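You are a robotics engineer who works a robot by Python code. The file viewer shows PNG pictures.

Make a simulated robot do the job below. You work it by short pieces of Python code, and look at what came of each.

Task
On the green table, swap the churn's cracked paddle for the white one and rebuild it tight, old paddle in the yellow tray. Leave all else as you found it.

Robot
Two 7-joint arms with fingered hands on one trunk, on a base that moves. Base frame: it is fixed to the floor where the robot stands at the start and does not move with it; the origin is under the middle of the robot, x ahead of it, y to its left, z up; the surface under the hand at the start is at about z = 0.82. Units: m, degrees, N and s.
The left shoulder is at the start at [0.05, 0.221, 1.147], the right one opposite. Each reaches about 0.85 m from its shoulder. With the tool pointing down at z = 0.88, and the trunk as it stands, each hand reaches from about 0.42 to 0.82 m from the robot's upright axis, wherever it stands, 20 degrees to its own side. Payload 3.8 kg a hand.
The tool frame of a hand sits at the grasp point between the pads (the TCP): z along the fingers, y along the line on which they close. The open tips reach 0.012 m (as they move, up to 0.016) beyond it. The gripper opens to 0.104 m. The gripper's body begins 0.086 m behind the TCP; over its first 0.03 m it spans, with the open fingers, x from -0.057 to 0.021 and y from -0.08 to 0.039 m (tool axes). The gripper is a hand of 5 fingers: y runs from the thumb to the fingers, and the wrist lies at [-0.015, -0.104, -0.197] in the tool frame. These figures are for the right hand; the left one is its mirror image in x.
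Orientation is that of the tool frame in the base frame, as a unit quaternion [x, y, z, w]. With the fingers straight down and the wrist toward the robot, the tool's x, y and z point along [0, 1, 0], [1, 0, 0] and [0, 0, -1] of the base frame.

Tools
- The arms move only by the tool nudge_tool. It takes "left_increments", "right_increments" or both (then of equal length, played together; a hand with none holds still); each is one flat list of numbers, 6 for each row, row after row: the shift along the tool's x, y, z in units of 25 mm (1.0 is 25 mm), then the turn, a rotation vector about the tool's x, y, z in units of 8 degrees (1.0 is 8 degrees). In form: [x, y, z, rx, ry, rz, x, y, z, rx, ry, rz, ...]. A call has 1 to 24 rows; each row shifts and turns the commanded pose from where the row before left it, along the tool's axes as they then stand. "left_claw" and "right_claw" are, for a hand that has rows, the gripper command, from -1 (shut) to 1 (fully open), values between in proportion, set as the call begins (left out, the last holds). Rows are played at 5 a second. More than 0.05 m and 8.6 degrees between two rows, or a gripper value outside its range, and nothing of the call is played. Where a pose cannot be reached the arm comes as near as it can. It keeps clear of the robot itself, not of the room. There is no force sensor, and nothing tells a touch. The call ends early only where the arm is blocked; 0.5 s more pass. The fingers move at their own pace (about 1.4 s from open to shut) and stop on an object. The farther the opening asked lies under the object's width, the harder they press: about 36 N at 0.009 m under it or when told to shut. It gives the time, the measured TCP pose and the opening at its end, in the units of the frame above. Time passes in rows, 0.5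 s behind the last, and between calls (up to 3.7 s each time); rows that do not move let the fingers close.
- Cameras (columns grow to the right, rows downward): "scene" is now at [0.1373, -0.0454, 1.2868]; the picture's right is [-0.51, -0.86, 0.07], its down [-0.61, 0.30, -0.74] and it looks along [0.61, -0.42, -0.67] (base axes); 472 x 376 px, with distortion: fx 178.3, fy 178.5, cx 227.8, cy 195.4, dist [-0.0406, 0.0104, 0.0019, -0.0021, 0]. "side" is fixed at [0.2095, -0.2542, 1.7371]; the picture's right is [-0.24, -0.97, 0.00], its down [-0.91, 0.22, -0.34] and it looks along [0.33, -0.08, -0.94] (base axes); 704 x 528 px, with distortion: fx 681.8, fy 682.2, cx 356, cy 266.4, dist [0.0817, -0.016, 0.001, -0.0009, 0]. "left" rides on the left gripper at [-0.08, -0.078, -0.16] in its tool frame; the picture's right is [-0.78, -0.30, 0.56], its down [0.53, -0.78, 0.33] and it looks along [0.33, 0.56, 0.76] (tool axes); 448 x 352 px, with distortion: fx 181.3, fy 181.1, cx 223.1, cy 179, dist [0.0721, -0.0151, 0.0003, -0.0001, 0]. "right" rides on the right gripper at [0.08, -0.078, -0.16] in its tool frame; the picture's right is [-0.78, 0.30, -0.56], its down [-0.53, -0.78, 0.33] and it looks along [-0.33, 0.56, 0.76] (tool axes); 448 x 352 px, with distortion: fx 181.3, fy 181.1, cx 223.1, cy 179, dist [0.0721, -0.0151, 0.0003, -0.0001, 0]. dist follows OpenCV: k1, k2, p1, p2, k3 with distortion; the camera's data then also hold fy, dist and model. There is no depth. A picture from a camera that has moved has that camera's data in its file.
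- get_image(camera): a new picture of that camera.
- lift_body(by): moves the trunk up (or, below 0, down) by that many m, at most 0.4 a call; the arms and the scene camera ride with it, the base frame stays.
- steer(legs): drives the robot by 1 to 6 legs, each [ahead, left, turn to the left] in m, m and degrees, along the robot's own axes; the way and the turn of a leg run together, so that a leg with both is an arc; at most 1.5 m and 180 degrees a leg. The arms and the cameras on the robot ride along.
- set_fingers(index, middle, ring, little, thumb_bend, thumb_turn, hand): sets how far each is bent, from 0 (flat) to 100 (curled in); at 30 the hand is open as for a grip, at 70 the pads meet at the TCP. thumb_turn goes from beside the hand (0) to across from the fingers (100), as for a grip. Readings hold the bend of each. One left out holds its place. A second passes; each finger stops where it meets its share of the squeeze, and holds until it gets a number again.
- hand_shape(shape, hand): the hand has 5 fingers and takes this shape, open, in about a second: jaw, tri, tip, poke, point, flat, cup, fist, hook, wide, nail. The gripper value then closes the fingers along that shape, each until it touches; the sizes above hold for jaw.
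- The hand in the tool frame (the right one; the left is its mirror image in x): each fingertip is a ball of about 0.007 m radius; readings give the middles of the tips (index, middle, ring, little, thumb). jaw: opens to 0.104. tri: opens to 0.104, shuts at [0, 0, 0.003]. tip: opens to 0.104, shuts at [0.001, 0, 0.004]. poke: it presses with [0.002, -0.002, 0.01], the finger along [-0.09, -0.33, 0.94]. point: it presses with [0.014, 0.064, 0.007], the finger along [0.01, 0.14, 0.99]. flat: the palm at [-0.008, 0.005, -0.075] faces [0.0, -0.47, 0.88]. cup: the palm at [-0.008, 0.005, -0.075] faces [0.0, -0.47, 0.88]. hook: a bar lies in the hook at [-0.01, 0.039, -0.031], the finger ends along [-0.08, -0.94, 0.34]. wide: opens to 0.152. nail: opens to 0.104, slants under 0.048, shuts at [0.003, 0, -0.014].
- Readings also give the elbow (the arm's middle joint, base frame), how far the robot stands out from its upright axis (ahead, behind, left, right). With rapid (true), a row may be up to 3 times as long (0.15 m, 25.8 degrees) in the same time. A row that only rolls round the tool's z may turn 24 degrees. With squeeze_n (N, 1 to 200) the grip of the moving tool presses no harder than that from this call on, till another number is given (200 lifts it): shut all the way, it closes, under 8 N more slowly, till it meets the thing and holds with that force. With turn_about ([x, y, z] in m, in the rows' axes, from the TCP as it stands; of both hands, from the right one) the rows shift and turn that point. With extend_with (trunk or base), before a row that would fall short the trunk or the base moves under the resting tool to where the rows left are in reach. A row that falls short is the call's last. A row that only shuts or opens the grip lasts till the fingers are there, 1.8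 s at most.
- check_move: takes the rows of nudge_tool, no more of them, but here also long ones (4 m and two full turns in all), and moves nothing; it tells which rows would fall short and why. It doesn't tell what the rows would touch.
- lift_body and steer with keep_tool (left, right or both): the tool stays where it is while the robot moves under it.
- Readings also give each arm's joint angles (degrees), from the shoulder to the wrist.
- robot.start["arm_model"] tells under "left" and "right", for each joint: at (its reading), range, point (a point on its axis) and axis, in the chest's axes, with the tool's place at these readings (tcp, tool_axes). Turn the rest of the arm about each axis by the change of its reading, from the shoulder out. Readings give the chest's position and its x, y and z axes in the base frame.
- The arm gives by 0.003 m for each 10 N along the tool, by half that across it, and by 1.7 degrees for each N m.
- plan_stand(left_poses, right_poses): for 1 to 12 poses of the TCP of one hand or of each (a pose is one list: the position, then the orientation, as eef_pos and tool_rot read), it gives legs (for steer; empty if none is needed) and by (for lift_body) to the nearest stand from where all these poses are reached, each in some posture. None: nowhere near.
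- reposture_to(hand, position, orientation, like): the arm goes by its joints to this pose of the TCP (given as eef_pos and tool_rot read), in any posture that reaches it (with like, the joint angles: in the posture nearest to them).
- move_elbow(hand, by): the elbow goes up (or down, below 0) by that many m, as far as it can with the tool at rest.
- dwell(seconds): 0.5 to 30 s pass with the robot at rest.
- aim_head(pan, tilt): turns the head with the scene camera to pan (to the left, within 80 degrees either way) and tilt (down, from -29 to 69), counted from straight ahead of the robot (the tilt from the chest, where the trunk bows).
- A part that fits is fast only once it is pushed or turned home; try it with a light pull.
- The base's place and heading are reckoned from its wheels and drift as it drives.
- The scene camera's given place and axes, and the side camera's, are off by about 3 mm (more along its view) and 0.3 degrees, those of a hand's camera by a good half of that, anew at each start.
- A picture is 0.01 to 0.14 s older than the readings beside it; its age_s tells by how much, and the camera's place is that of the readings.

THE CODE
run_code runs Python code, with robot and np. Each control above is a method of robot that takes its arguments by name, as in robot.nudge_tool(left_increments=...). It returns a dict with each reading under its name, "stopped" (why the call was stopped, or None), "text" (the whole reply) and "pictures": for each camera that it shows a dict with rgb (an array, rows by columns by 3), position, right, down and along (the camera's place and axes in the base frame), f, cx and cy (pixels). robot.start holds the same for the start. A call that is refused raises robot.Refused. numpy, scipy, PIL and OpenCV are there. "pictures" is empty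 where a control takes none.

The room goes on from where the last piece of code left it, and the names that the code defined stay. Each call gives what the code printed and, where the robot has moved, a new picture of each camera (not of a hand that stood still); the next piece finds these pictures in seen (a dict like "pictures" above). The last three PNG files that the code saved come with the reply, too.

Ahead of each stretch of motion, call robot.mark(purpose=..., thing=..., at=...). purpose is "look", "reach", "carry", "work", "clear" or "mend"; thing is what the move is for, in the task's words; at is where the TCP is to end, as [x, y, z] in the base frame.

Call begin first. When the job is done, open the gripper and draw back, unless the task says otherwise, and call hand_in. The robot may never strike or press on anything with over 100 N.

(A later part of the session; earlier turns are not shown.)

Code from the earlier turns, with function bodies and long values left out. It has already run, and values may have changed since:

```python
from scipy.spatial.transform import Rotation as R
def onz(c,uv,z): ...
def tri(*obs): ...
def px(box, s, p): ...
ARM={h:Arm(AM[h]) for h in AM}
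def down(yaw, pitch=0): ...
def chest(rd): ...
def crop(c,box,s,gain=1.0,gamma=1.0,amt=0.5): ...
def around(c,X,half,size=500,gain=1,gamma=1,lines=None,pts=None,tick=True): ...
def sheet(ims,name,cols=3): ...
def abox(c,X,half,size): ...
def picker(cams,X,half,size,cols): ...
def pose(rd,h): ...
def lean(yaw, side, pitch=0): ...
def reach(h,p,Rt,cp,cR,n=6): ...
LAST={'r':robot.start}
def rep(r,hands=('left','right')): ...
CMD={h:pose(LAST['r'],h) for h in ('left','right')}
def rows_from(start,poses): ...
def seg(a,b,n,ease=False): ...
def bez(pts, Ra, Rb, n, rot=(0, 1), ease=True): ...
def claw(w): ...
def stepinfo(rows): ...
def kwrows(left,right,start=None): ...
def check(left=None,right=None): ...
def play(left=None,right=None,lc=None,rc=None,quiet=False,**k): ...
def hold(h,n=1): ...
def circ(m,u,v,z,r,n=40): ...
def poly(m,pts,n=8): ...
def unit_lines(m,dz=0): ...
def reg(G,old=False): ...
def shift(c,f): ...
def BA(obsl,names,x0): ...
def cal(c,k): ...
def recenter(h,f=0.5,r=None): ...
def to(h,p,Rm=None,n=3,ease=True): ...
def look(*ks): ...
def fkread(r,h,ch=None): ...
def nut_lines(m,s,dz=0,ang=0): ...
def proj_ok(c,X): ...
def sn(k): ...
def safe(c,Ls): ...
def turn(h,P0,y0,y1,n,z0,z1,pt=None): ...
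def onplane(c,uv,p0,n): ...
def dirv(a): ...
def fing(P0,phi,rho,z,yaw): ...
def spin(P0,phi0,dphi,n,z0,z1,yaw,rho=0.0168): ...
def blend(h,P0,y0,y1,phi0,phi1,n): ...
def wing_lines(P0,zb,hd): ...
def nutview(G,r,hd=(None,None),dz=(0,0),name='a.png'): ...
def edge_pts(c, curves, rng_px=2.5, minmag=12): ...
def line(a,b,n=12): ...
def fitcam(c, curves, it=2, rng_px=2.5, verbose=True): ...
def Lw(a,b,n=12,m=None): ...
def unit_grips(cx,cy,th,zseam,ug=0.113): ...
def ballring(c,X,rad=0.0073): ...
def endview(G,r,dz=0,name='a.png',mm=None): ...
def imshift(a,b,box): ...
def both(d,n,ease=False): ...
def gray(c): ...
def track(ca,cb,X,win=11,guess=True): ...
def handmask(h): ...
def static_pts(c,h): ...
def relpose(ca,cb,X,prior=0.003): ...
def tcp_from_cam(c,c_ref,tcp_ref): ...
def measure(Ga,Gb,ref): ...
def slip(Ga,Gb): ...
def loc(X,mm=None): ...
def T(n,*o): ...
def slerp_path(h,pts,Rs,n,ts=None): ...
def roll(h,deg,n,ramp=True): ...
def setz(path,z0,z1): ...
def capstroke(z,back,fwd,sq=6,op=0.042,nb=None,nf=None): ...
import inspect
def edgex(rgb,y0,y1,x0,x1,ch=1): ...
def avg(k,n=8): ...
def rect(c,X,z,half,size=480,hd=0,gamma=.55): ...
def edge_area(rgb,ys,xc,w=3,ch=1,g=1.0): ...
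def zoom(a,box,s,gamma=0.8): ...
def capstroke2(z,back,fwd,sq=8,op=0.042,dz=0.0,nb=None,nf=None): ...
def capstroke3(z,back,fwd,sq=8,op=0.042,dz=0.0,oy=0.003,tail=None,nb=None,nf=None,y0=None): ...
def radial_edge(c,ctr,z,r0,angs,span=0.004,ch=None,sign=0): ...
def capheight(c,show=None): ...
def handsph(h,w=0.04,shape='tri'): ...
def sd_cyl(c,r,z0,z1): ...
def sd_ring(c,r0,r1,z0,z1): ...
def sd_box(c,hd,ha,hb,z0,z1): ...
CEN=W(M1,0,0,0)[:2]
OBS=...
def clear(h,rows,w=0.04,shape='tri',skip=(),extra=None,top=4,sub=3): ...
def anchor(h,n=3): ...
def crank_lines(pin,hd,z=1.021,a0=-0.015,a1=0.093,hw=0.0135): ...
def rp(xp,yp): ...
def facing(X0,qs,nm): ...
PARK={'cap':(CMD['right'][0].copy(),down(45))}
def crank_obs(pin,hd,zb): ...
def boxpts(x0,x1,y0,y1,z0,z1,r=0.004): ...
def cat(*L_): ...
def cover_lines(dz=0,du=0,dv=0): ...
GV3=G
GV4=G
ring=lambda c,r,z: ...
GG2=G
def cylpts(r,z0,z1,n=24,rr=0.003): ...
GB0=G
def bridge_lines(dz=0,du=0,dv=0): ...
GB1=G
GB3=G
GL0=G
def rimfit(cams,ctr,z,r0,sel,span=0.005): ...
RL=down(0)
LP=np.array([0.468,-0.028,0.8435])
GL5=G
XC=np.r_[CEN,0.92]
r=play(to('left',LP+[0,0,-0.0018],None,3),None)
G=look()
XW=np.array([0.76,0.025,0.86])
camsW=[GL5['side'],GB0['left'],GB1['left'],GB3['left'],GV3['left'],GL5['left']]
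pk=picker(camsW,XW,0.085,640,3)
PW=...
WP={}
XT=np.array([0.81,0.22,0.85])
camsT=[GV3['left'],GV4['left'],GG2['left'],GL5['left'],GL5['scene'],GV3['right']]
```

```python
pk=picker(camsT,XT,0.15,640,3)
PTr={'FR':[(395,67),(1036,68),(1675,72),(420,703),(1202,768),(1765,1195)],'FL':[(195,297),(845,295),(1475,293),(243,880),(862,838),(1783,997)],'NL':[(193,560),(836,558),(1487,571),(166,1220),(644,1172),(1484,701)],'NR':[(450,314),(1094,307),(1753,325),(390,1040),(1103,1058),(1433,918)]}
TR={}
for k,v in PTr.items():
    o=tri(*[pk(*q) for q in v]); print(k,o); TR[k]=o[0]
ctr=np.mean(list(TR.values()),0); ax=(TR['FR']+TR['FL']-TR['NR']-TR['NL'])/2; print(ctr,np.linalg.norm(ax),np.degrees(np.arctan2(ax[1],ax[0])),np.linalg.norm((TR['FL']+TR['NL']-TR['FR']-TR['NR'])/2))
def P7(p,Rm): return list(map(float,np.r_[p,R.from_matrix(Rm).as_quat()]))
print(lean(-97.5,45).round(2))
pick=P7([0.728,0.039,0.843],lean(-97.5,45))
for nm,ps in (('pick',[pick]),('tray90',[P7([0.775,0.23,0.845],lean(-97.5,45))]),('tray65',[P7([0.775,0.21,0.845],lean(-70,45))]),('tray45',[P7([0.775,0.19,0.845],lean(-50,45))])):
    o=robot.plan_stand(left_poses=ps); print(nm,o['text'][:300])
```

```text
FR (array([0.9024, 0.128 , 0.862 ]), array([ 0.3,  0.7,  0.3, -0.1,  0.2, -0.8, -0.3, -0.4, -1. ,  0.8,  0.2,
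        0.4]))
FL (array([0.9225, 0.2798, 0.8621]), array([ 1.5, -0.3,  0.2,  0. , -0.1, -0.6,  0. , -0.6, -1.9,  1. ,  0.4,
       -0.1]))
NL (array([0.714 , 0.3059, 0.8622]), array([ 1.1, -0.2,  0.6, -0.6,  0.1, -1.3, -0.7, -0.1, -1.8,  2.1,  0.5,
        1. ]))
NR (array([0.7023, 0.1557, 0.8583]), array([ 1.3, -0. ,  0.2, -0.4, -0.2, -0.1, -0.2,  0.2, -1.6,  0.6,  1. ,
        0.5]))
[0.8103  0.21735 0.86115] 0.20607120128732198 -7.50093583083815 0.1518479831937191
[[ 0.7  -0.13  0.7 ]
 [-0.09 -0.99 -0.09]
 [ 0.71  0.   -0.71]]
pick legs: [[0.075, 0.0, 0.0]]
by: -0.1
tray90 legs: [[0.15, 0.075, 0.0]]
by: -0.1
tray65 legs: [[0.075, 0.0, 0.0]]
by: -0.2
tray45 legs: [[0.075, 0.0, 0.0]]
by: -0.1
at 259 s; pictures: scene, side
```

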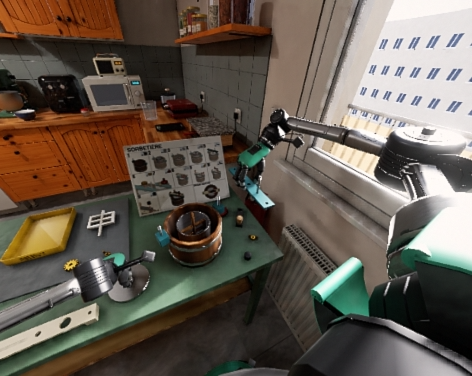

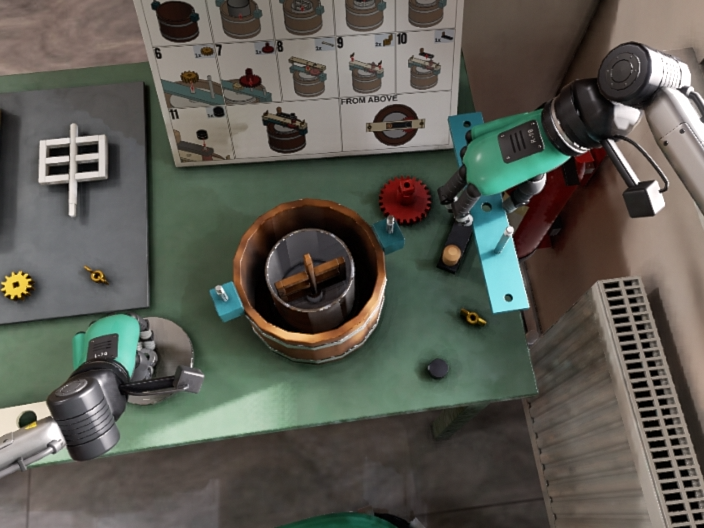

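```python
print(robot.start['chest position'],robot.start['chest axes'],robot.start['trunk travel left (down, up)'])
a=ARM['left']; print(a.pt.round(3))
def q(p,Rm,via=None):
    p=np.array(p,float); kw=kwrows([(CMD['left'][0]+[0,0,0.15],CMD['left'][1]),(p+[-0.05,0,0.12],Rm),(p,Rm)],None)
    o=robot.check_move(**kw); return o['text'].split('\n')[0][:260]
for nm,p,Rm in (('pick45',[0.728,0.039,0.843],lean(-97.5,45)),('pick45 near',[0.710,0.041,0.843],lean(-97.5,45)),('pick35',[0.728,0.039,0.843],lean(-97.5,35)),('tray97',[0.76,0.21,0.845],lean(-97.5,45)),('tray70',[0.76,0.195,0.845],lean(-70,45)),('tray50',[0.765,0.18,0.845],lean(-50,45)),('tray20',[0.78,0.17,0.845],lean(-25,45))):
    print(nm,q(p,Rm))
```

```text
[0.0109, 0.0001, 1.1528] [[0.99, 0.0, -0.1411], [0.0, 1.0, 0.0001], [0.1411, -0.0001, 0.99]] [-0.225, 0.231]
[[ 0.04   0.152  0.   ]
 [ 0.04   0.221  0.   ]
 [ 0.125  0.237 -0.009]
 [ 0.331  0.253 -0.01 ]
 [ 0.37   0.18   0.062]
 [ 0.388  0.018  0.214]
 [ 0.427  0.018  0.176]]
pick45 left hand would fall short: row 3 (row 3: the arm is stretched; short by 0.011 m and 0.0 degrees; the last pose is in reach with the trunk moved by -0.1 m; with extend_with the robot looks for a place from which the rows are in reach)
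pick45 near every row is in reach
pick35 left hand would fall short: row 3 (row 3: the arm is stretched; short by 0.04 m and 0.0 degrees; the last pose is in reach with the trunk moved by -0.15 m; with extend_with the robot looks for a place from which the rows are in reach)
tray97 left hand would fall short: row 3 (row 3: the arm is stretched; short by 0.111 m and 0.0 degrees; the last pose is in reach with the trunk moved by -0.25 m; with extend_with the robot looks for a place from which the rows are in reach)
tray70 left hand would fall short: row 3 (row 3: the arm is stretched; short by 0.011 m and 0.0 degrees; the last pose is in reach with the trunk moved by -0.1 m; with extend_with the robot looks for a place from which the rows are in reach)
tray50 every row is in reach
tray20 left hand would fall short: row 3 (row 3: the arm is stretched; short by 0.035 m and 0.0 degrees; the last pose is in reach with the trunk moved by -0.15 m; with extend_with the robot looks for a place from which the rows are in reach)
at 259 s; pictures: scene, side
```

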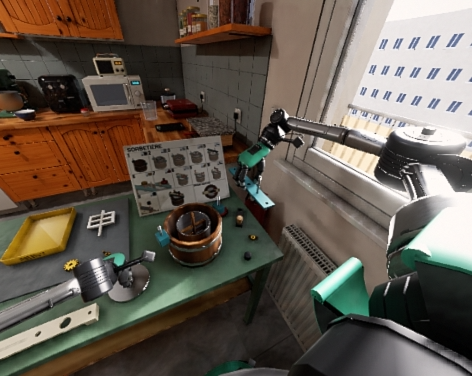

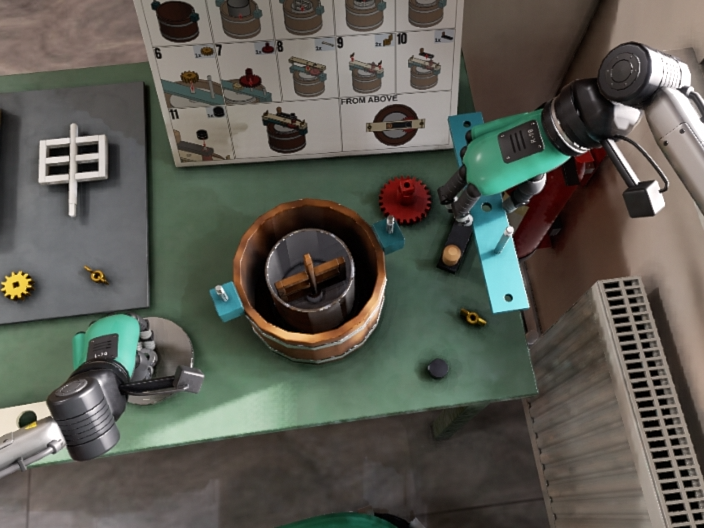

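```python
TC=np.array([0.8103,0.2173]); THT=-7.5; ex,ey=dirv(THT)[:2],dirv(THT+90)[:2]
walls=[sd_box(TC+s*0.1015*ex,THT,0.002,0.076,0.82,0.8615) for s in (1,-1)]+[sd_box(TC+s*0.0745*ey,THT,0.103,0.002,0.82,0.8615) for s in (1,-1)]
OBS['tray']=lambda Q:np.min([w(Q) for w in walls],0)
OBS['floor']=sd_box(TC,THT,0.1,0.074,0.8,0.8325)
OBS['mat']=sd_box(np.array([0.542,-0.04])+0.2*dirv(-6)[:2]+0.2*dirv(84)[:2],-6,0.2,0.2,0.8,0.8295)
OBS['lidP']=sd_cyl((0.469,-0.029),0.0585,0.82,0.832); OBS['bossP']=sd_cyl((0.469,-0.029),0.013,0.82,0.842)
WC=(WP['FL']+WP['FR']+WP['NL']+WP['NR'])/4
OBS['white']=sd_box(WC,-7.5,0.036,0.046,0.82,0.8455); OBS['wshaft']=sd_box((WP['tip']+WP['end'])/2,-7.5,0.075,0.005,0.835,0.846)
cp,cR=chest(LAST['r']); SH=cp+cR@np.array([0.04,0.221,0]); WR=np.array([0.015,-0.104,-0.197])
def wd(p,Rm): return np.linalg.norm(np.array(p)+Rm@WR-SH)
print('limit',wd([0.728,0.039,0.843],lean(-97.5,45))-0.011, wd([0.76,0.195,0.845],lean(-70,45))-0.011, wd([0.78,0.17,0.845],lean(-25,45))-0.035,'ok',wd([0.710,0.041,0.843],lean(-97.5,45)),wd([0.765,0.18,0.845],lean(-50,45)))
def padpts(g,a,f,s0):
    n=np.cross(a,f); P_=[g+a*s for s in np.linspace(-s0,0.148-s0,16)]
    for s in (0.055-s0+0.004,0.124-s0-0.004):
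        P_+=[g+a*s+f*t for t in np.linspace(-0.042,0.042,9)]
    return np.array(P_),np.full(len(P_),0.005)
Ph,rh,nmh=handsph('left',0.03,'tri'); res=[]
for yaw in range(-80,-35,5):
  for ln in (45,50,55):
    Rm=lean(yaw,ln); a_=dirv(yaw+90); f_=dirv(yaw)
    for gx in np.arange(-0.07,-0.02,0.005):
      for gy in np.arange(-0.045,0.0,0.005):
        for z in (0.852,):
            g=np.r_[TC+gx*ex+gy*ey,z]; p=g-Rm[:,2]*0.004; d=wd(p,Rm)
            if d>0.622: continue
            Q=p+Ph@Rm.T; ch=min((OBS[k](Q)-rh).min() for k in ('tray','pinP','coverP','nutL','white','wshaft'))
            Pp_,rp_=padpts(np.r_[g[:2],0.838],a_,f_,0.035); cpd=(OBS['tray'](Pp_)-rp_).min()
            res.append((min(ch,cpd),ch,cpd,d,yaw,ln,gx,gy))
res.sort(reverse=True)
for x in res[:12]: print(np.round(x,4))
print([np.round(x,4).tolist() for x in res if x[3]<0.608][:4])
```

```text
limit 0.6227370077404936 0.6237499048205762 0.6136710853563551 ok 0.6172490222094058 0.6209537904713578
[ 2.400e-03  2.400e-03  6.000e-03  6.187e-01 -7.000e+01  5.000e+01
 -5.500e-02 -1.500e-02]
[ 2.200e-03  2.200e-03  6.400e-03  6.178e-01 -6.500e+01  4.500e+01
 -5.500e-02 -2.000e-02]
[ 2.000e-03  2.000e-03  2.400e-03  6.215e-01 -6.000e+01  4.500e+01
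 -4.500e-02 -2.000e-02]
[ 2.000e-03  2.000e-03  2.400e-03  6.171e-01 -6.000e+01  4.500e+01
 -5.000e-02 -2.000e-02]
[ 2.000e-03  2.000e-03  2.400e-03  6.127e-01 -6.000e+01  4.500e+01
 -5.500e-02 -2.000e-02]
[ 1.800e-03  1.800e-03  3.500e-03  6.216e-01 -7.000e+01  4.500e+01
 -6.000e-02 -1.500e-02]
[ 1.8e-03  1.8e-03  3.5e-03  6.2e-01 -7.0e+01  4.5e+01 -6.0e-02 -2.0e-02]
[ 1.400e-03  2.100e-03  1.400e-03  6.211e-01 -6.500e+01  5.000e+01
 -4.500e-02 -1.500e-02]
[ 1.400e-03  3.900e-03  1.400e-03  6.194e-01 -6.500e+01  4.500e+01
 -5.500e-02 -1.500e-02]
[ 1.400e-03  1.500e-03  1.400e-03  6.124e-01 -6.500e+01  5.000e+01
 -5.500e-02 -1.500e-02]
[ 1.400e-03  2.100e-03  1.400e-03  6.167e-01 -6.500e+01  5.000e+01
 -5.000e-02 -1.500e-02]
[ 1.10e-03  1.10e-03  1.40e-03  6.15e-01 -6.50e+01  4.50e+01 -6.00e-02
 -1.50e-02]
[[-0.0001, -0.0001, 0.0024, 0.6061, -60.0, 50.0, -0.055, -0.02], [-0.0007, -0.0007, -0.0005, 0.6005, -45.0, 45.0, -0.06, -0.025], [-0.0007, -0.0007, -0.0005, 0.605, -45.0, 45.0, -0.055, -0.025], [-0.0009, 0.0003, -0.0009, 0.6045, -55.0, 45.0, -0.06, -0.02]]
at 259 s; pictures: none, as the robot has not moved
```

```python
camsO=[GL5['side'],GL5['right'],GL5['scene']]
def pkO(k,x,y):
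    c=camsO[k]; b,s=abox(c,XC,[0.075,0.085,0.085][k],800); return c,px(b,s,(x,y))
print('top',tri(pkO(0,383,279),pkO(1,1400-803,232),pkO(2,387,995-800)))
print('junction',tri(pkO(0,408,393),pkO(1,1240-803,392),pkO(2,412,1175-800)))
print('barL',tri(pkO(0,172,482),pkO(1,1255-803,232),pkO(2,228,1283-800)))
for nm,(x,y) in {'barL':(172,482),'barR':(627,298)}.items():
    c,uv=pkO(0,x,y); print(nm,onz(c,uv,0.93))
c=GL5['side']
x,e=rimfit([GL5['side'],GL5['right']],CEN,0.9435,0.0545,[np.arange(-90,100,8),np.arange(-10,150,8)],0.003); print('can outer',x,e)
ls=[(ring(CEN,0.012,0.85),(255,255,0)),(ring(CEN,0.012,0.838),(0,255,255)),ring(CEN,0.051,0.838),(ring(CEN,0.051,0.9435),(255,0,255))]
sheet([around(c,np.r_[CEN,0.89],0.07,900,gamma=.5,lines=ls)],'a.png',1)
```

```text
top (array([ 0.5011, -0.2658,  0.9865]), array([0.1, 0.2, 0.5, 0.1, 0.1, 0.4]))
junction (array([ 0.5002, -0.2664,  0.9307]), array([ 0. , -0.5, -0.2, -0.4,  0.3,  0.9]))
barL (array([ 0.4934, -0.2201,  0.9291]), array([ 0.4, -0.1,  0.4, -0.2, -0.3,  0.9]))
barL [ 0.49300214 -0.21970204  0.93      ]
barR [ 0.5085345  -0.31072094  0.93      ]
can outer [ 0.50020228 -0.2656344   0.94345733  0.0545859 ] 0.38616676079547896
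at 259 s; pictures: a.png
```

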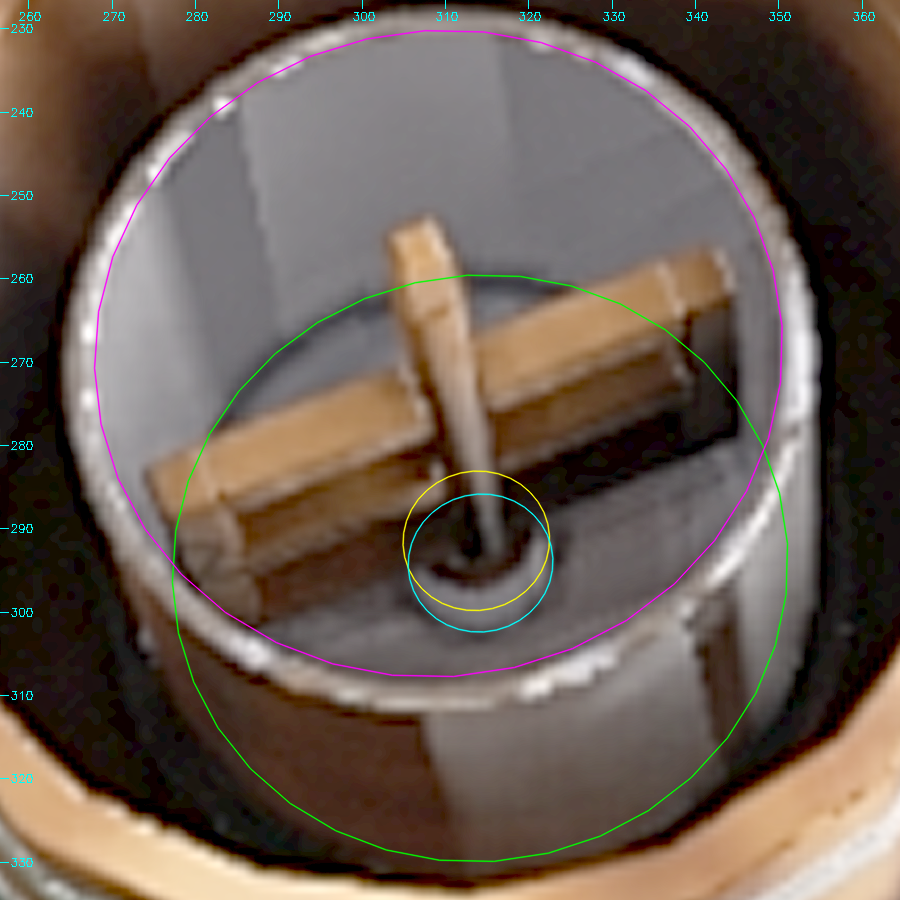

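```python
OG=np.array([0.5005,-0.266,0.955]); RO=down(-80.3)
anchor('left',2); print(CMD['left'][0])
p0,R0=CMD['left']
Ll=[(p0,R0),(p0+[0,0,0.012],R0)]+bez([p0+[0,0,0.012],p0+[0,0,0.17],[0.48,-0.10,1.10],OG+[0,0.0,0.16],OG+[0,0,0.07],OG],R0,RO,17,rot=(0.12,0.8))
clear('left',Ll,0.044,top=7)
r=check(Ll,None)
robot.mark(purpose='reach',thing='cracked paddle',at=OG.tolist())
r=play(Ll,None,lc=claw(0.044))
G=look(); GO0=G
ls=[np.array([np.r_[OG[:2],0.93],np.r_[OG[:2],0.9865]])]
sheet([around(G['left'],OG,0.07,700,gamma=.6,lines=ls),around(G['right'],OG,0.07,700,gamma=.7,lines=ls),around(G['side'],OG,0.07,700,gamma=.7,lines=ls)],'a.png',3)
print(imshift(GL0['right']['rgb'],G['right']['rgb'],(100,135,150,185)))
```

```text
left anchored by [ 0.9 -0.4  1.8] [-0.04  0.12  0.4 ]
[ 0.46895 -0.0284   0.8435 ]
left clear: [('lidP', 0, 'finger', 0.0), ('bossP', 8, 'thumb', 0.0), ('shaft', 10, 'curled', 18.0), ('can', 14, 'finger', 18.0), ('mat', 39, 'finger', 0.0), ('tub', 41, 'thumb', 18.0), ('studL', 42, 'thumb', 18.0)]
{'left_increments': (19, np.float64(35.5), np.float64(7.0))}
every row is in reach
left fingertips at the last pose, as now bent (base frame): [[0.492, -0.282, 0.949], [0.508, -0.277, 0.949], [0.522, -0.257, 1.018], [0.534, -0.255, 1.023], [0.495, -0.248, 0.95]]
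t 264.8 stopped None
  left cmd [ 0.5005 -0.266   0.955 ] err mm [-1.   1.2 -3. ] deg [ 0.1 -0.3 -0.1] open 0.0439 q [78, 4, -82, 66, 87, -56, -24] tips [-0.0093, 0.029, 0.0033] [-0.0002, -0.0303, 0.002]
(array([-0.57,  0.76], dtype=float32), 0.991)
at 265 s; pictures: scene, left, side
```

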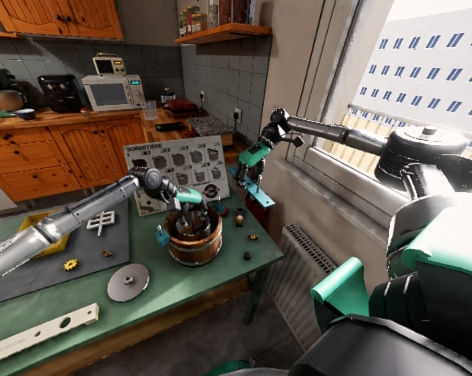

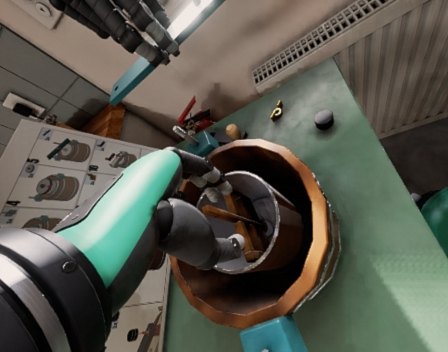

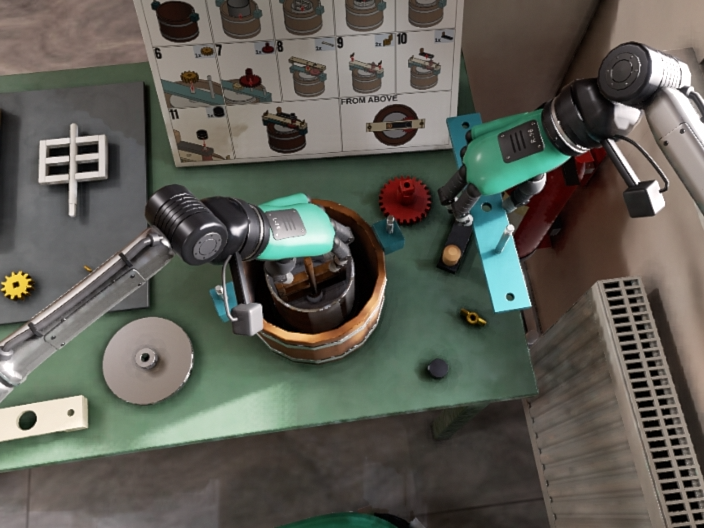

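```python
sheet([around(G['left'],OG,0.07,640,gamma=.6,lines=ls),around(G['right'],OG,0.07,640,gamma=.7,lines=ls),around(G['side'],OG,0.07,640,gamma=.7,lines=ls),crop(GL0['right'],(80,120,310,290),2.75,1,.9),crop(G['right'],(80,120,310,290),2.75,1,.9)],'a.png',3)
def brcreep(g,ref=None):
    ref=ref or GL0
    return [imshift(ref['right']['rgb'],g['right']['rgb'],b)[0].tolist() for b in ((112,147,134,167),(213,206,230,223),(284,250,297,264),(200,155,220,175))]
for nm in ('GL1','GL3','GL4','GL5','GL6','GO0'): print(nm,brcreep(globals()[nm]))
print(LAST['r']['right_fingertips'])
```

```text
GL1 [[-0.019999999552965164, 0.07999999821186066], [-0.05999999865889549, 0.07000000029802322], [-0.10000000149011612, -0.05999999865889549], [0.23999999463558197, 0.07999999821186066]]
GL3 [[-0.7900000214576721, 1.7999999523162842], [0.2199999988079071, 0.25], [0.05999999865889549, -1.3600000143051147], [0.5099999904632568, 1.1100000143051147]]
GL4 [[0.10000000149011612, 0.6200000047683716], [0.1899999976158142, 0.11999999731779099], [0.5099999904632568, 0.38999998569488525], [-0.36000001430511475, 0.30000001192092896]]
GL5 [[0.25999999046325684, 0.75], [0.11999999731779099, 0.15000000596046448], [0.5799999833106995, 0.3400000035762787], [-0.6499999761581421, 0.12999999523162842]]
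GL6 [[0.27000001072883606, 0.7200000286102295], [0.10999999940395355, 0.15000000596046448], [0.5699999928474426, 0.3199999928474426], [-0.6200000047683716, 0.17000000178813934]]
GO0 [[-0.33000001311302185, 0.9100000262260437], [-0.03999999910593033, 0.03999999910593033], [-0.9300000071525574, -0.8299999833106995], [1.340000033378601, 1.0299999713897705]]
[[0.0091, 0.024, 0.0042], [-0.0078, 0.0245, 0.0037], [-0.0258, -0.0038, -0.0655], [-0.0368, -0.0064, -0.0709], [-0.0013, -0.0255, 0.0032]]
at 265 s; pictures: a.png
```

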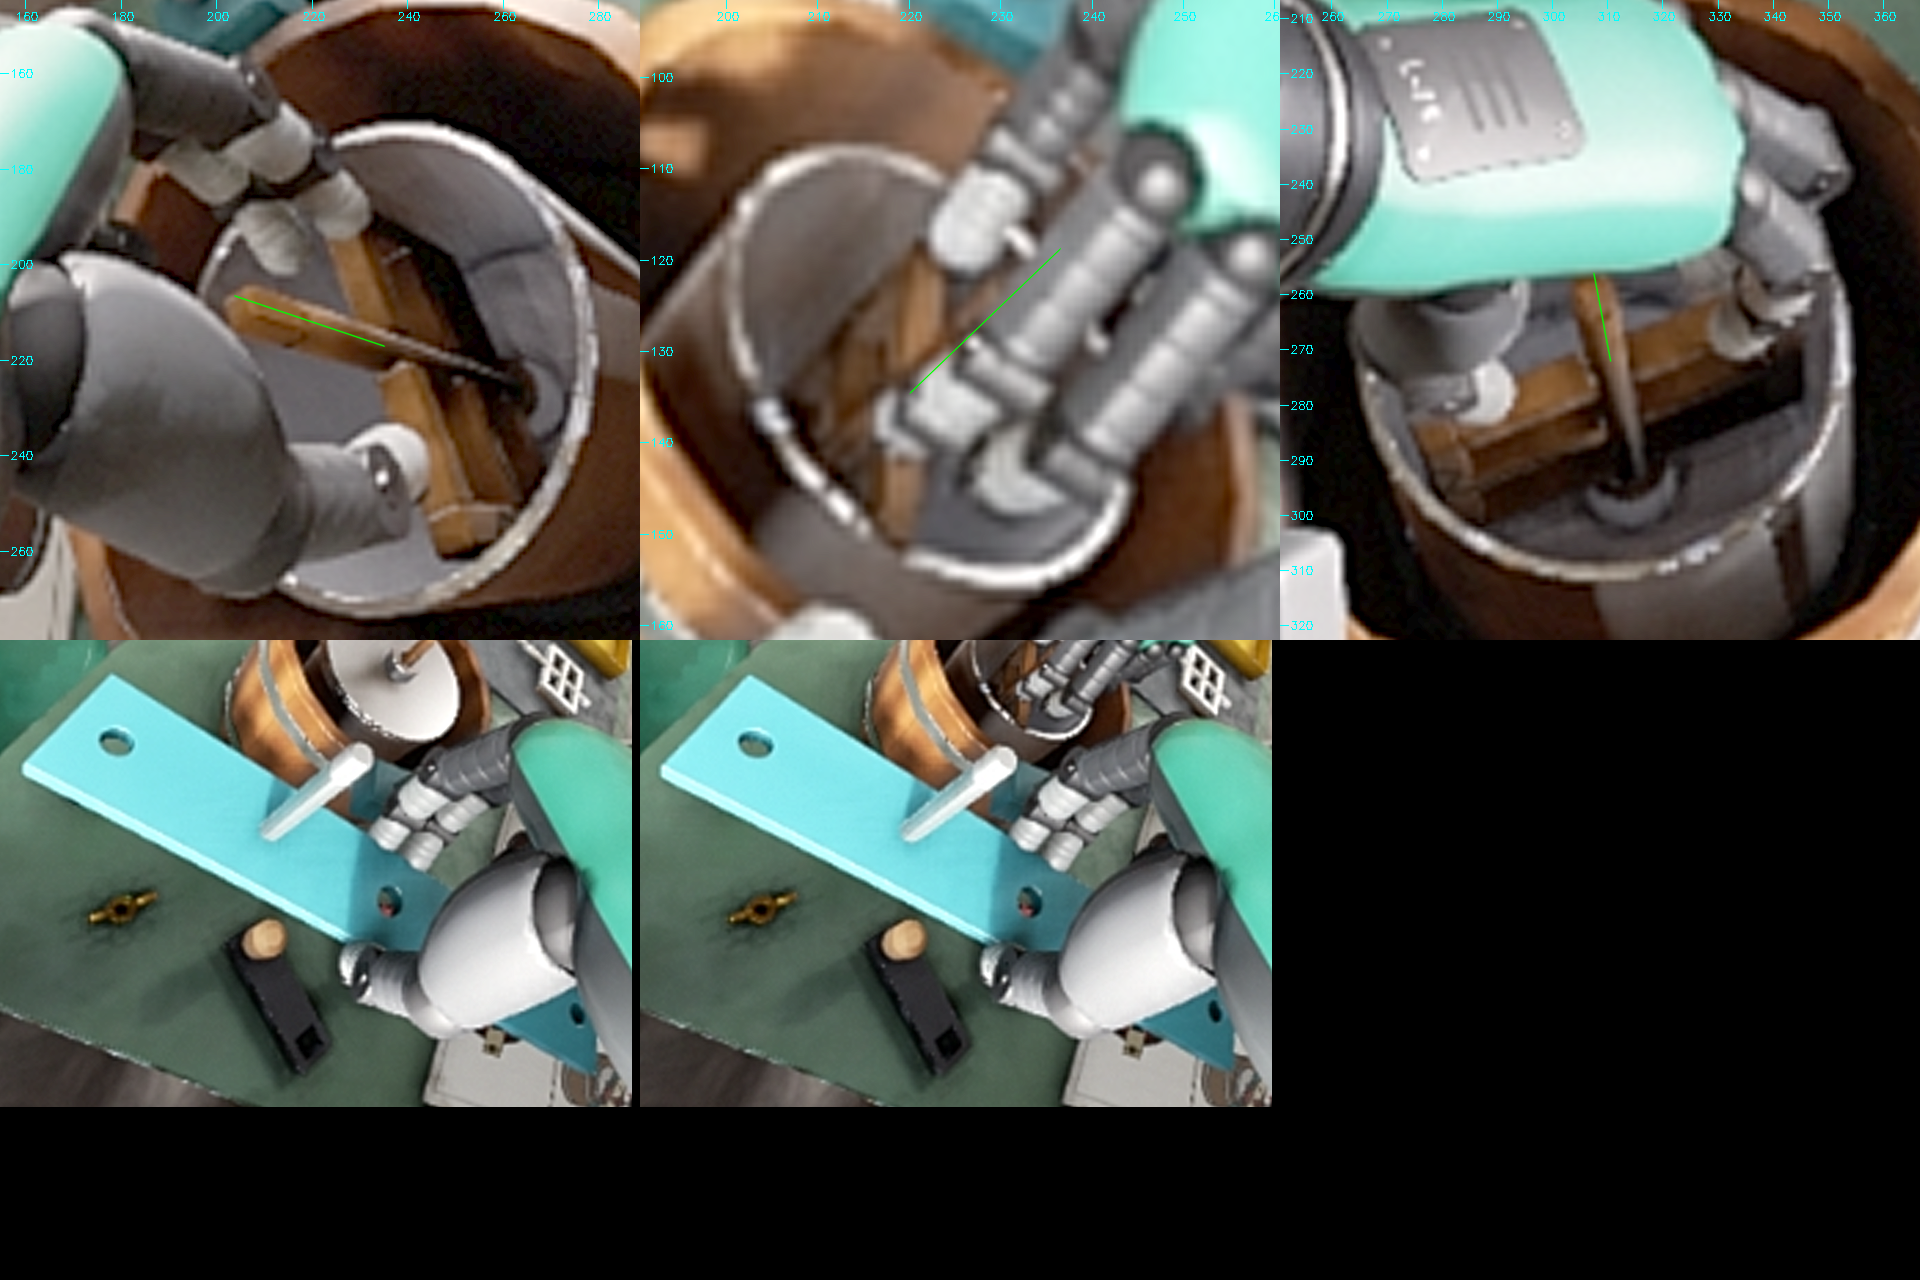

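```python
r=play(hold('left',1),None,lc=-1,squeeze_n=9); print(r['left_fingertips'])
r=play(hold('left',2),None); print(r['left_fingertips'])
GO1=look('left','side','right')
robot.mark(purpose='carry',thing='cracked paddle',at=[0.77,0.215,0.853])
r=play([(OG+[0,0,z],RO) for z in (0.002,0.008,0.017,0.028)],None); print(r['left_fingertips'])
G=look(); GO2=G
sheet([crop(GO1['left'],(170,150,290,280),5,1,.6),crop(G['left'],(170,150,290,280),5,1,.6),around(G['side'],np.r_[CEN,0.92],0.07,650,gamma=.5)],'a.png',3)
```

```text
t 267.1 stopped None
  left cmd [ 0.5005 -0.266   0.955 ] err mm [-1.2  1.2 -2.8] deg [ 0.1 -0.3 -0.1] open 0.0012 q [78, 4, -82, 66, 87, -56, -23] tips [-0.0076, 0.0005, 0.0026] [-0.0009, -0.0097, 0.0028]
[[-0.0076, 0.0005, 0.0026], [0.0087, 0.0078, 0.0037], [0.0239, -0.0072, -0.0599], [0.0357, -0.0078, -0.0653], [-0.0009, -0.0097, 0.0028]]
t 267.9 stopped None
  left cmd [ 0.5005 -0.266   0.955 ] err mm [-1.1  1.3 -2.8] deg [ 0.1 -0.3 -0.1] open 0.0016 q [78, 4, -82, 66, 87, -56, -23] tips [-0.0076, 0.0005, 0.0026] [-0.0009, -0.0097, 0.0028]
[[-0.0076, 0.0005, 0.0026], [0.0087, 0.0086, 0.0041], [0.0249, -0.0056, -0.0655], [0.0363, -0.0072, -0.0706], [-0.0009, -0.0097, 0.0028]]
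t 269.1 stopped None
  left cmd [ 0.5005 -0.266   0.983 ] err mm [-1.4  1.2 -1.6] deg [ 0.1 -0.3 -0.1] open 0.0031 q [81, 4, -81, 67, 88, -58, -22] tips [-0.0071, 0.0, 0.002] [-0.0002, -0.0103, 0.002]
[[-0.0071, 0.0, 0.002], [0.009, 0.0069, 0.0044], [0.0252, -0.0045, -0.0659], [0.0373, -0.0056, -0.0699], [-0.0002, -0.0103, 0.002]]
at 269 s; pictures: scene, left, side, a.png
```

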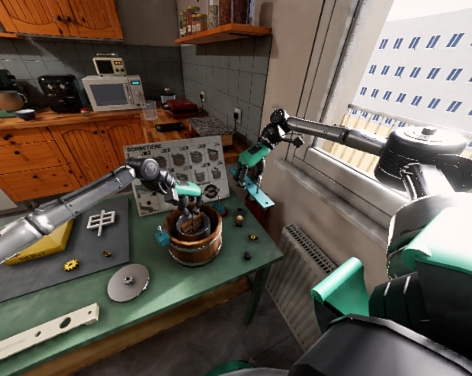

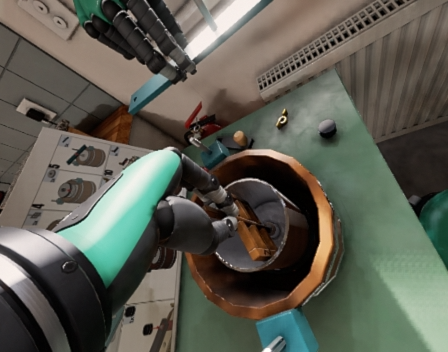

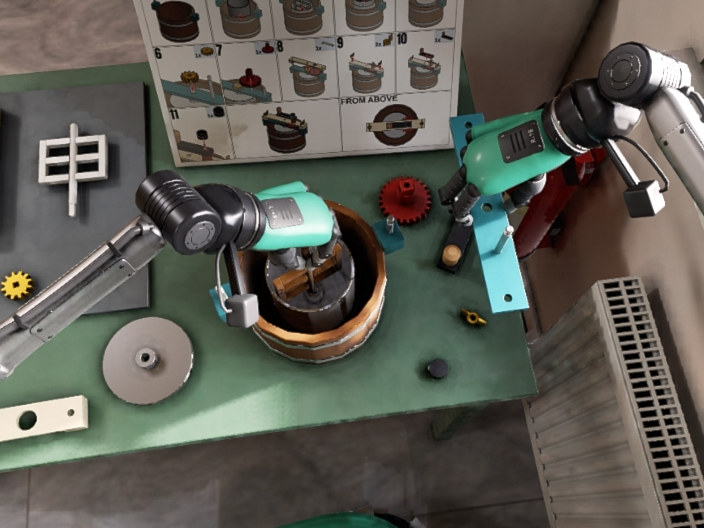

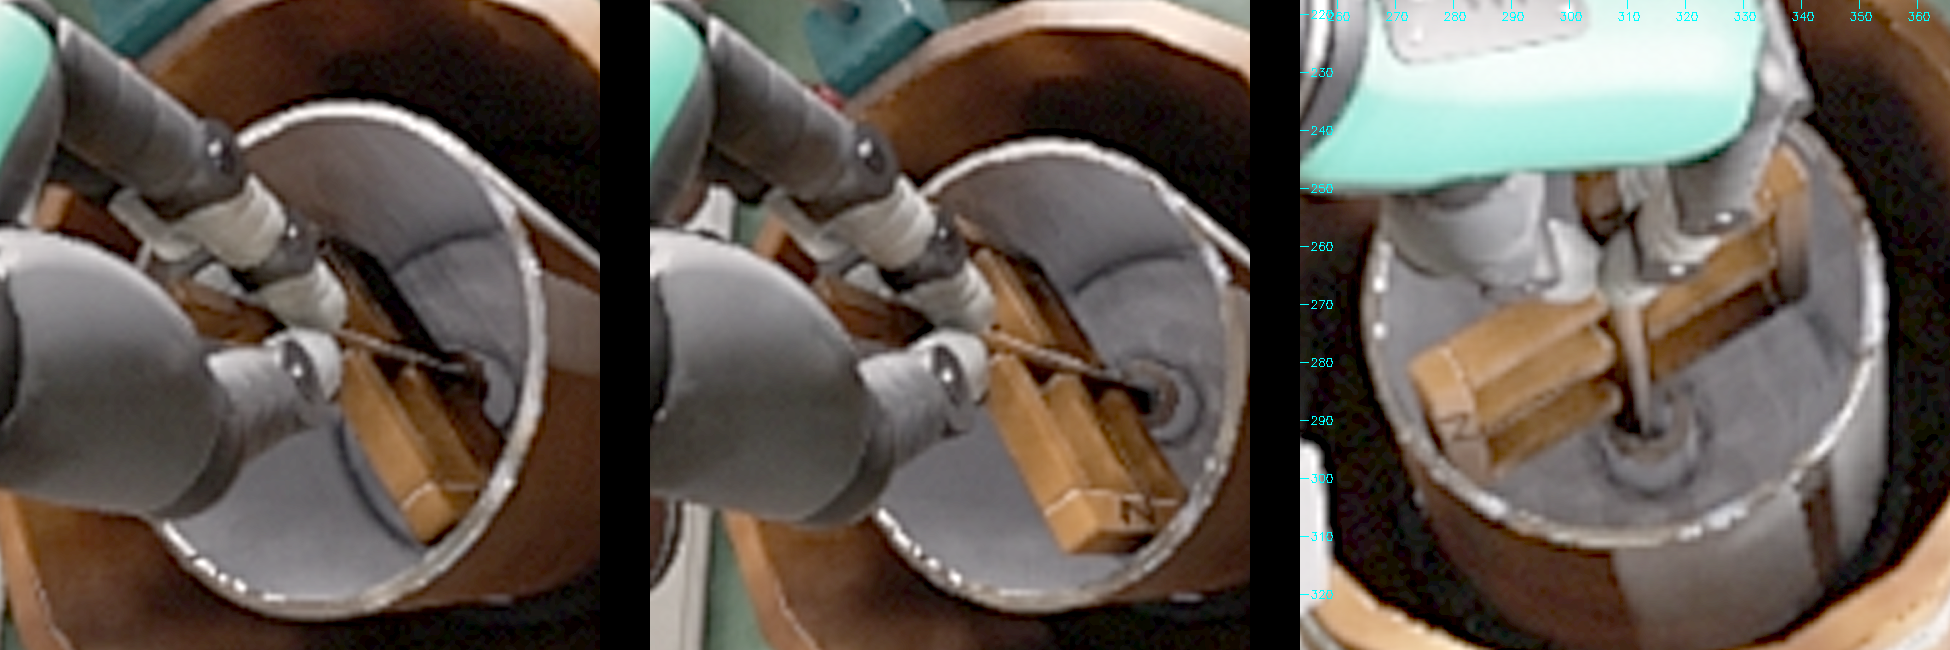

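```python
r=play([(OG+[0,0,z],RO) for z in (0.04,0.058,0.08,0.103,0.122,0.134)],None); print(r['left_fingertips'])
G=look(); GO3=G; GO3['side']=avg('side',3)
X1=np.r_[CEN,1.03]
sheet([crop(G['left'],(170,150,300,290),4.6,1,.6),around(G['side'],np.r_[CEN,0.95],0.10,650,gamma=.5),around(G['right'],X1,0.1,650,gamma=.7),around(G['scene'],X1,0.1,650,gamma=.7)],'a.png',2)
```

```text
t 270.6 stopped None
  left cmd [ 0.5005 -0.266   1.089 ] err mm [-2.1 -0.5 -2. ] deg [ 0.1 -0.3 -0.1] open 0.0031 q [91, 3, -76, 67, 93, -66, -19] tips [-0.0071, 0.0, 0.002] [-0.0002, -0.0103, 0.002]
[[-0.0071, 0.0, 0.002], [0.009, 0.0069, 0.0044], [0.0252, -0.0045, -0.0659], [0.0373, -0.0056, -0.0699], [-0.0002, -0.0103, 0.002]]
at 271 s; pictures: scene, left, side, a.png
```

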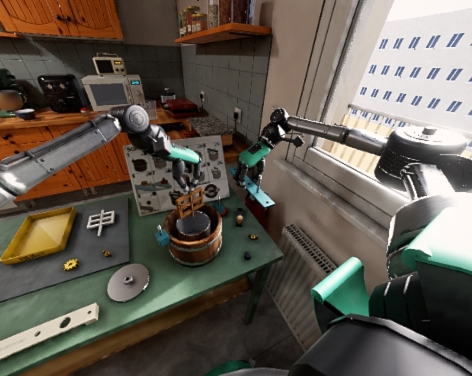

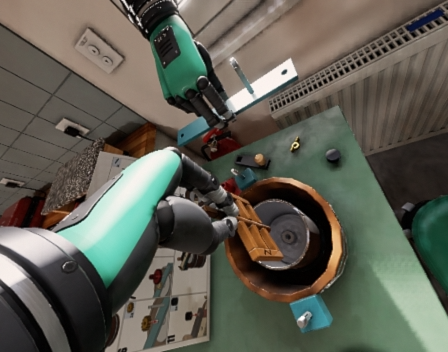

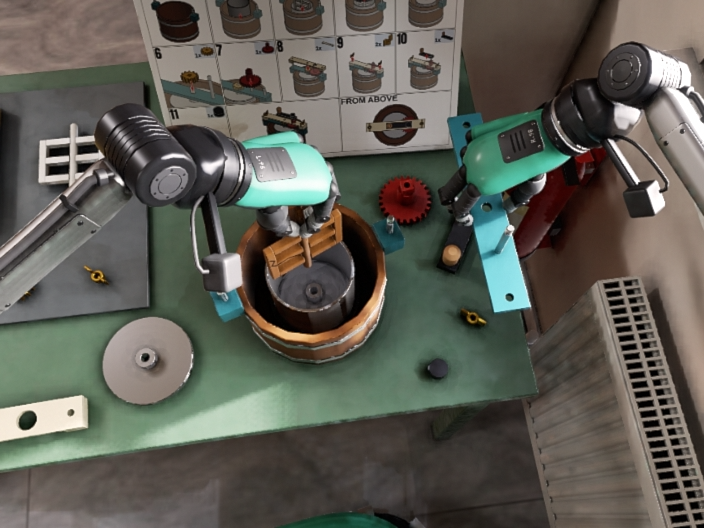

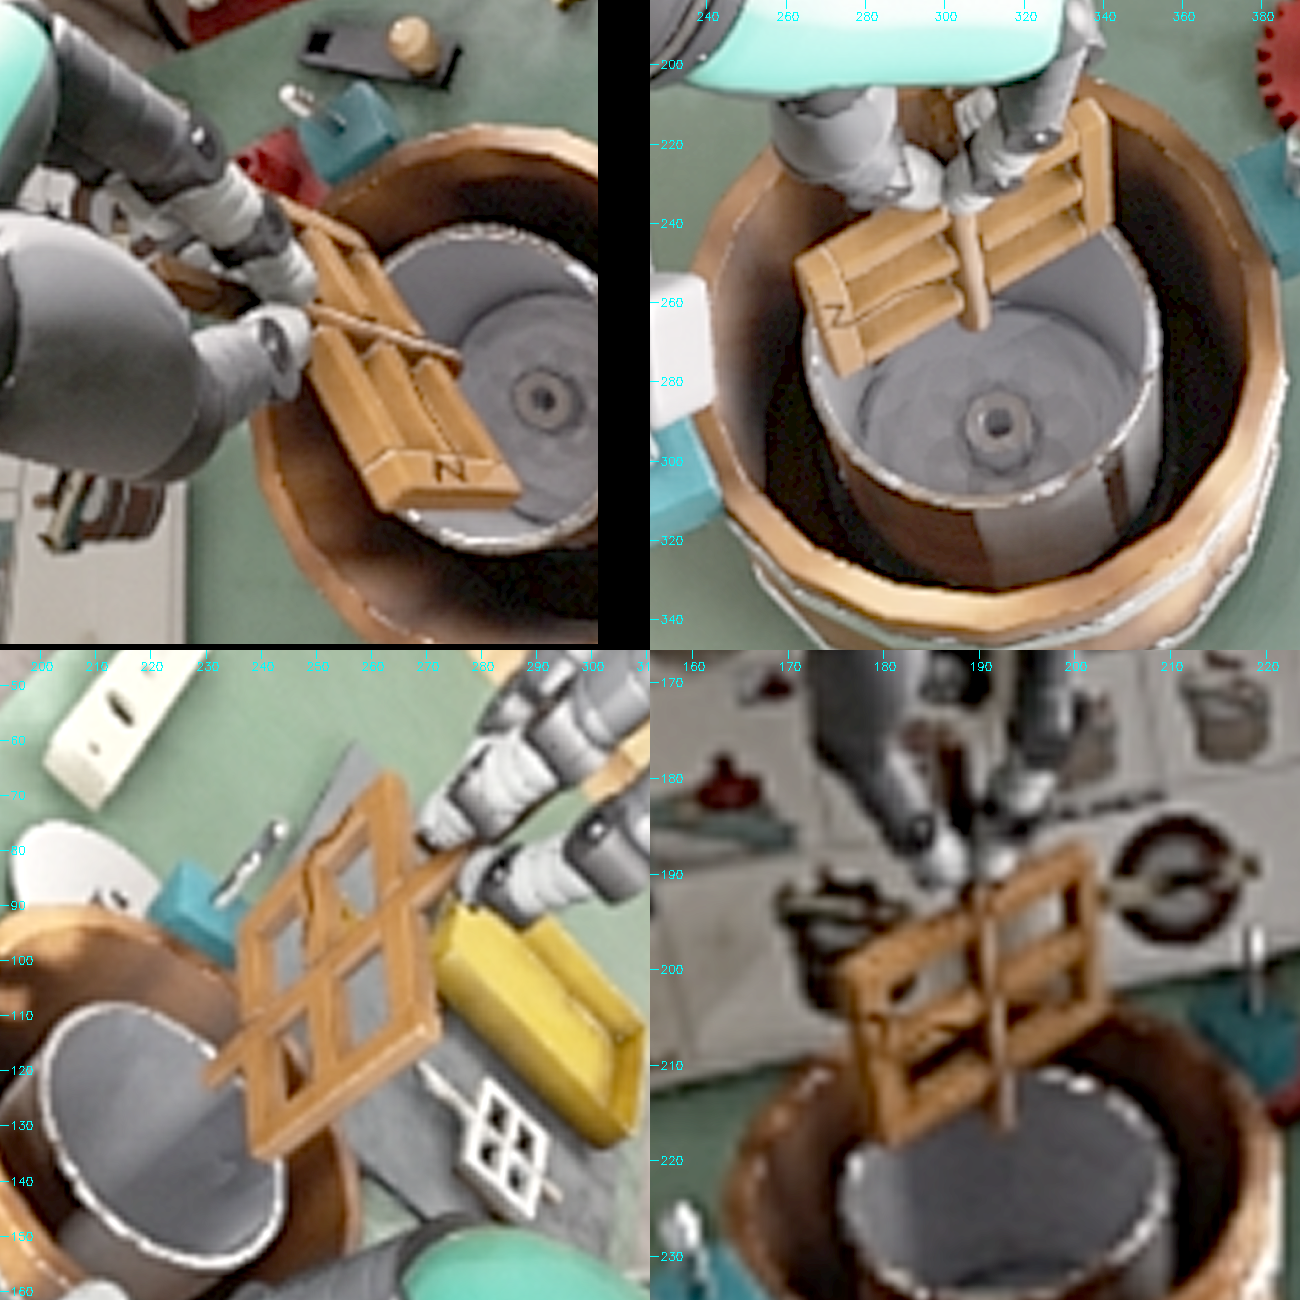

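```python
OBS.pop('shaft'); GSOCK=GO3
anchor('left',2)
OH=np.array([0.675,0.19,1.135]); ROH=lean(-85,47)
p0,R0=CMD['left']
LOP=padpts(np.array([0.004,0,0.003]),np.array([0,0,1.0]),np.array([0.22,0.975,0]),0.038)
Ll=bez([p0,p0+[0.02,0.02,0.04],[0.62,-0.05,1.15],OH],R0,ROH,16,rot=(0.25,1))
clear('left',Ll,0.01,extra=LOP,top=4)
r=check(Ll,None)
r=play(Ll,None); print(r['left_fingertips'])
G=look(); GO4=G
sheet([crop(GO3['left'],(170,150,300,290),4.6,1,.6),crop(G['left'],(170,150,300,290),4.6,1,.6)],'a.png',2)
```

```text
left anchored by [-1.7  0.4 -1.8] [ 0.14 -0.33 -0.06]
left clear: [('studL', 42, 'LOAD', 3.0), ('can', 48, 'LOAD', 2.3), ('tub', 51, 'LOAD', 4.0), ('lugL', 62, 'LOAD', 0.0)]
{'left_increments': (16, np.float64(46.8), np.float64(3.9))}
every row is in reach
left fingertips at the last pose, as now bent (base frame): [[0.671, 0.189, 1.127], [0.684, 0.184, 1.137], [0.643, 0.191, 1.197], [0.648, 0.194, 1.209], [0.675, 0.201, 1.132]]
t 274.2 stopped None
  left cmd [0.675 0.19  1.135] err mm [-1.  -0.1 -0.7] deg [-0.   0.2 -0. ] open 0.0 q [80, 54, -60, 74, 102, -54, -90] tips [-0.009, -0.0023, 0.0029] [-0.0006, -0.0106, 0.0022]
[[-0.009, -0.0023, 0.0029], [0.0089, 0.007, 0.0055], [0.0247, -0.0038, -0.0651], [0.037, -0.006, -0.0698], [-0.0006, -0.0106, 0.0022]]
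at 274 s; pictures: scene, left, side, a.png
```

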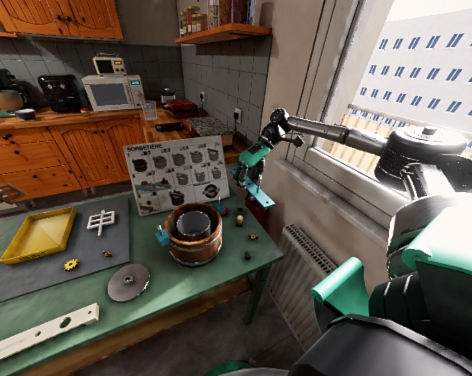

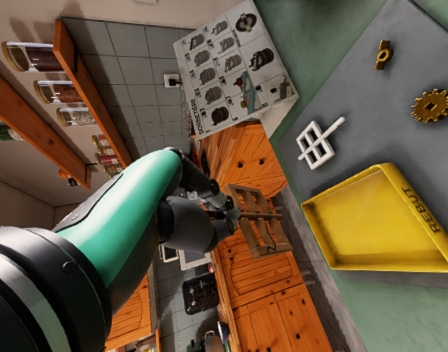

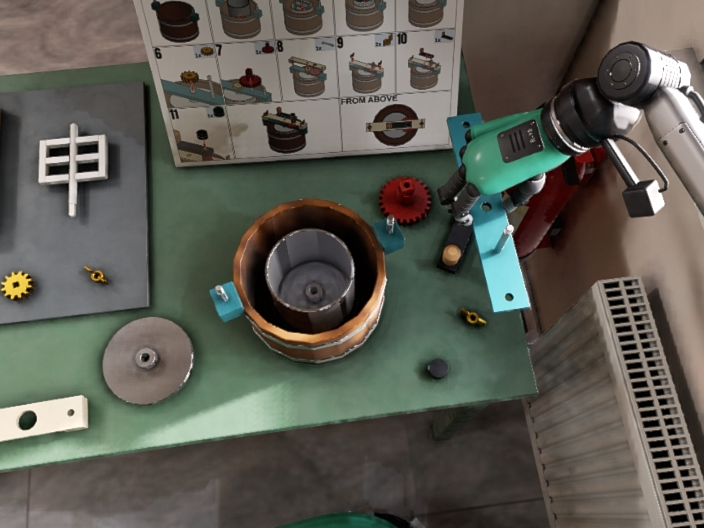

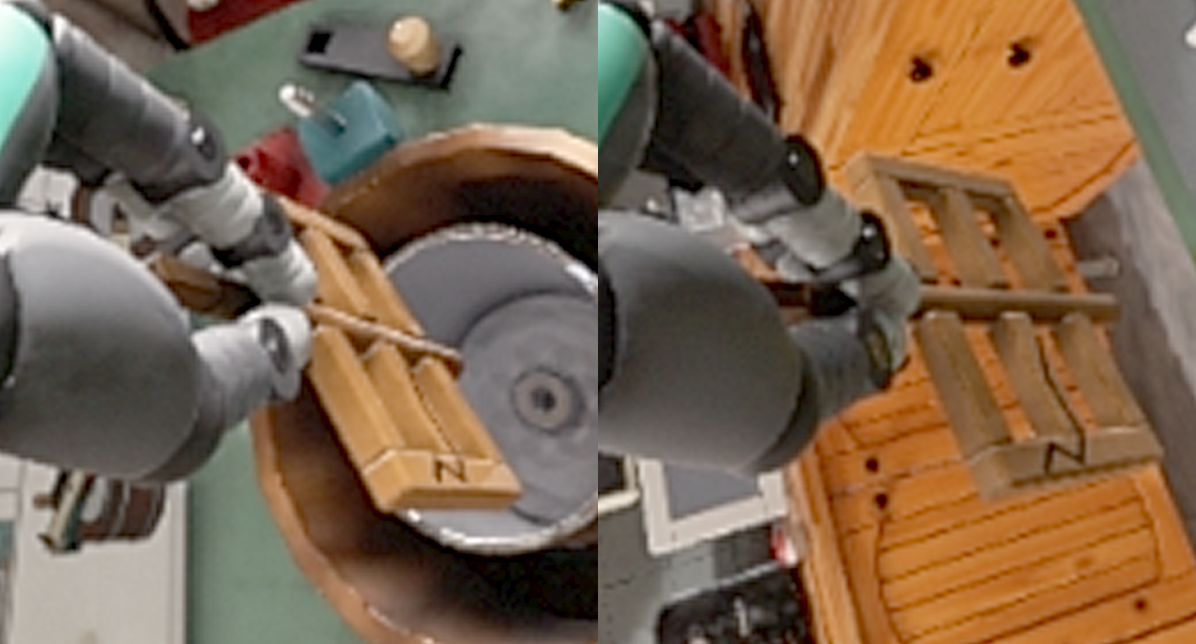

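```python
r=robot.lift_body(by=-0.16,keep_tool='right'); LAST['r']=r
print(r['stopped'],r['time_s']); print(r['text'])
for h in ('left','right'):
    p,Rm=pose(r,h); print(h,(p-CMD[h][0]).round(4),np.degrees(R.from_matrix(Rm@CMD[h][1].T).as_rotvec()).round(2))
G=look(); GO5=G
sheet([crop(GO4['left'],(170,150,320,290),4.6,1,.6),crop(G['left'],(170,150,320,290),4.6,1,.6)],'a.png',2)
print(brcreep(G))
```

```text
None 277.2
time_s: 277.2
left_eef_pos: [0.6758, 0.1909, 0.9744]
left_tool_rot: [0.917, 0.041, 0.396, -0.017]
left_opening: 0.0
left_shape: tri
left_bend: [71.0, 70.0, 100.0, 100.0, 68.0, 100.0]
left_fingertips: [[-0.0066, -0.0016, 0.0025], [0.008, 0.0058, 0.0043], [0.0247, -0.0037, -0.0662], [0.0367, -0.0061, -0.0717], [0.0001, -0.0109, 0.0032]]
left_joint angles: [67.2, 50.5, -24.2, 89.3, 83.7, -68.8, -82.0]
left_elbow: [0.2487, 0.3405, 0.9627]
right_eef_pos: [0.4887, -0.4744, 1.0359]
right_tool_rot: [0.043, 0.999, 0.001, 0.001]
right_opening: 0.0307
right_shape: tri
right_bend: [57.0, 57.0, 100.0, 100.0, 57.0, 100.0]
right_fingertips: [[0.0087, 0.0225, 0.0039], [-0.0076, 0.024, 0.0046], [-0.0258, -0.0038, -0.0655], [-0.0368, -0.0064, -0.0709], [-0.0016, -0.0261, 0.0029]]
right_joint angles: [135.7, 71.6, -100.4, 78.0, 132.4, -99.7, -68.3]
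right_elbow: [0.1853, -0.5866, 1.1152]
trunk travel left (down, up): [-0.145, 0.311]
robot x, y, heading: [-0.0005, -0.0966, 0.1]
stands out: [0.697, 0.316, 0.513, 0.544]
chest position: [0.0421, -0.0971, 1.0658]
chest axes: [[0.968, 0.0016, -0.2511], [-0.0015, 1.0, 0.0004], [0.2511, 0.0, 0.968]]
head pan, tilt: [-30.8, 35.3]
left [ 0.0008  0.0009 -0.1606] [-0.1   0.28  0.09]
right [-0.0013  0.0006  0.0009] [ 0.11 -0.12  0.07]
[[-0.49000000953674316, 1.0], [-0.23999999463558197, 0.44999998807907104], [-0.7799999713897705, -0.23999999463558197], [0.4099999964237213, 1.159999966621399]]
at 277 s; pictures: scene, left, side, a.png
```

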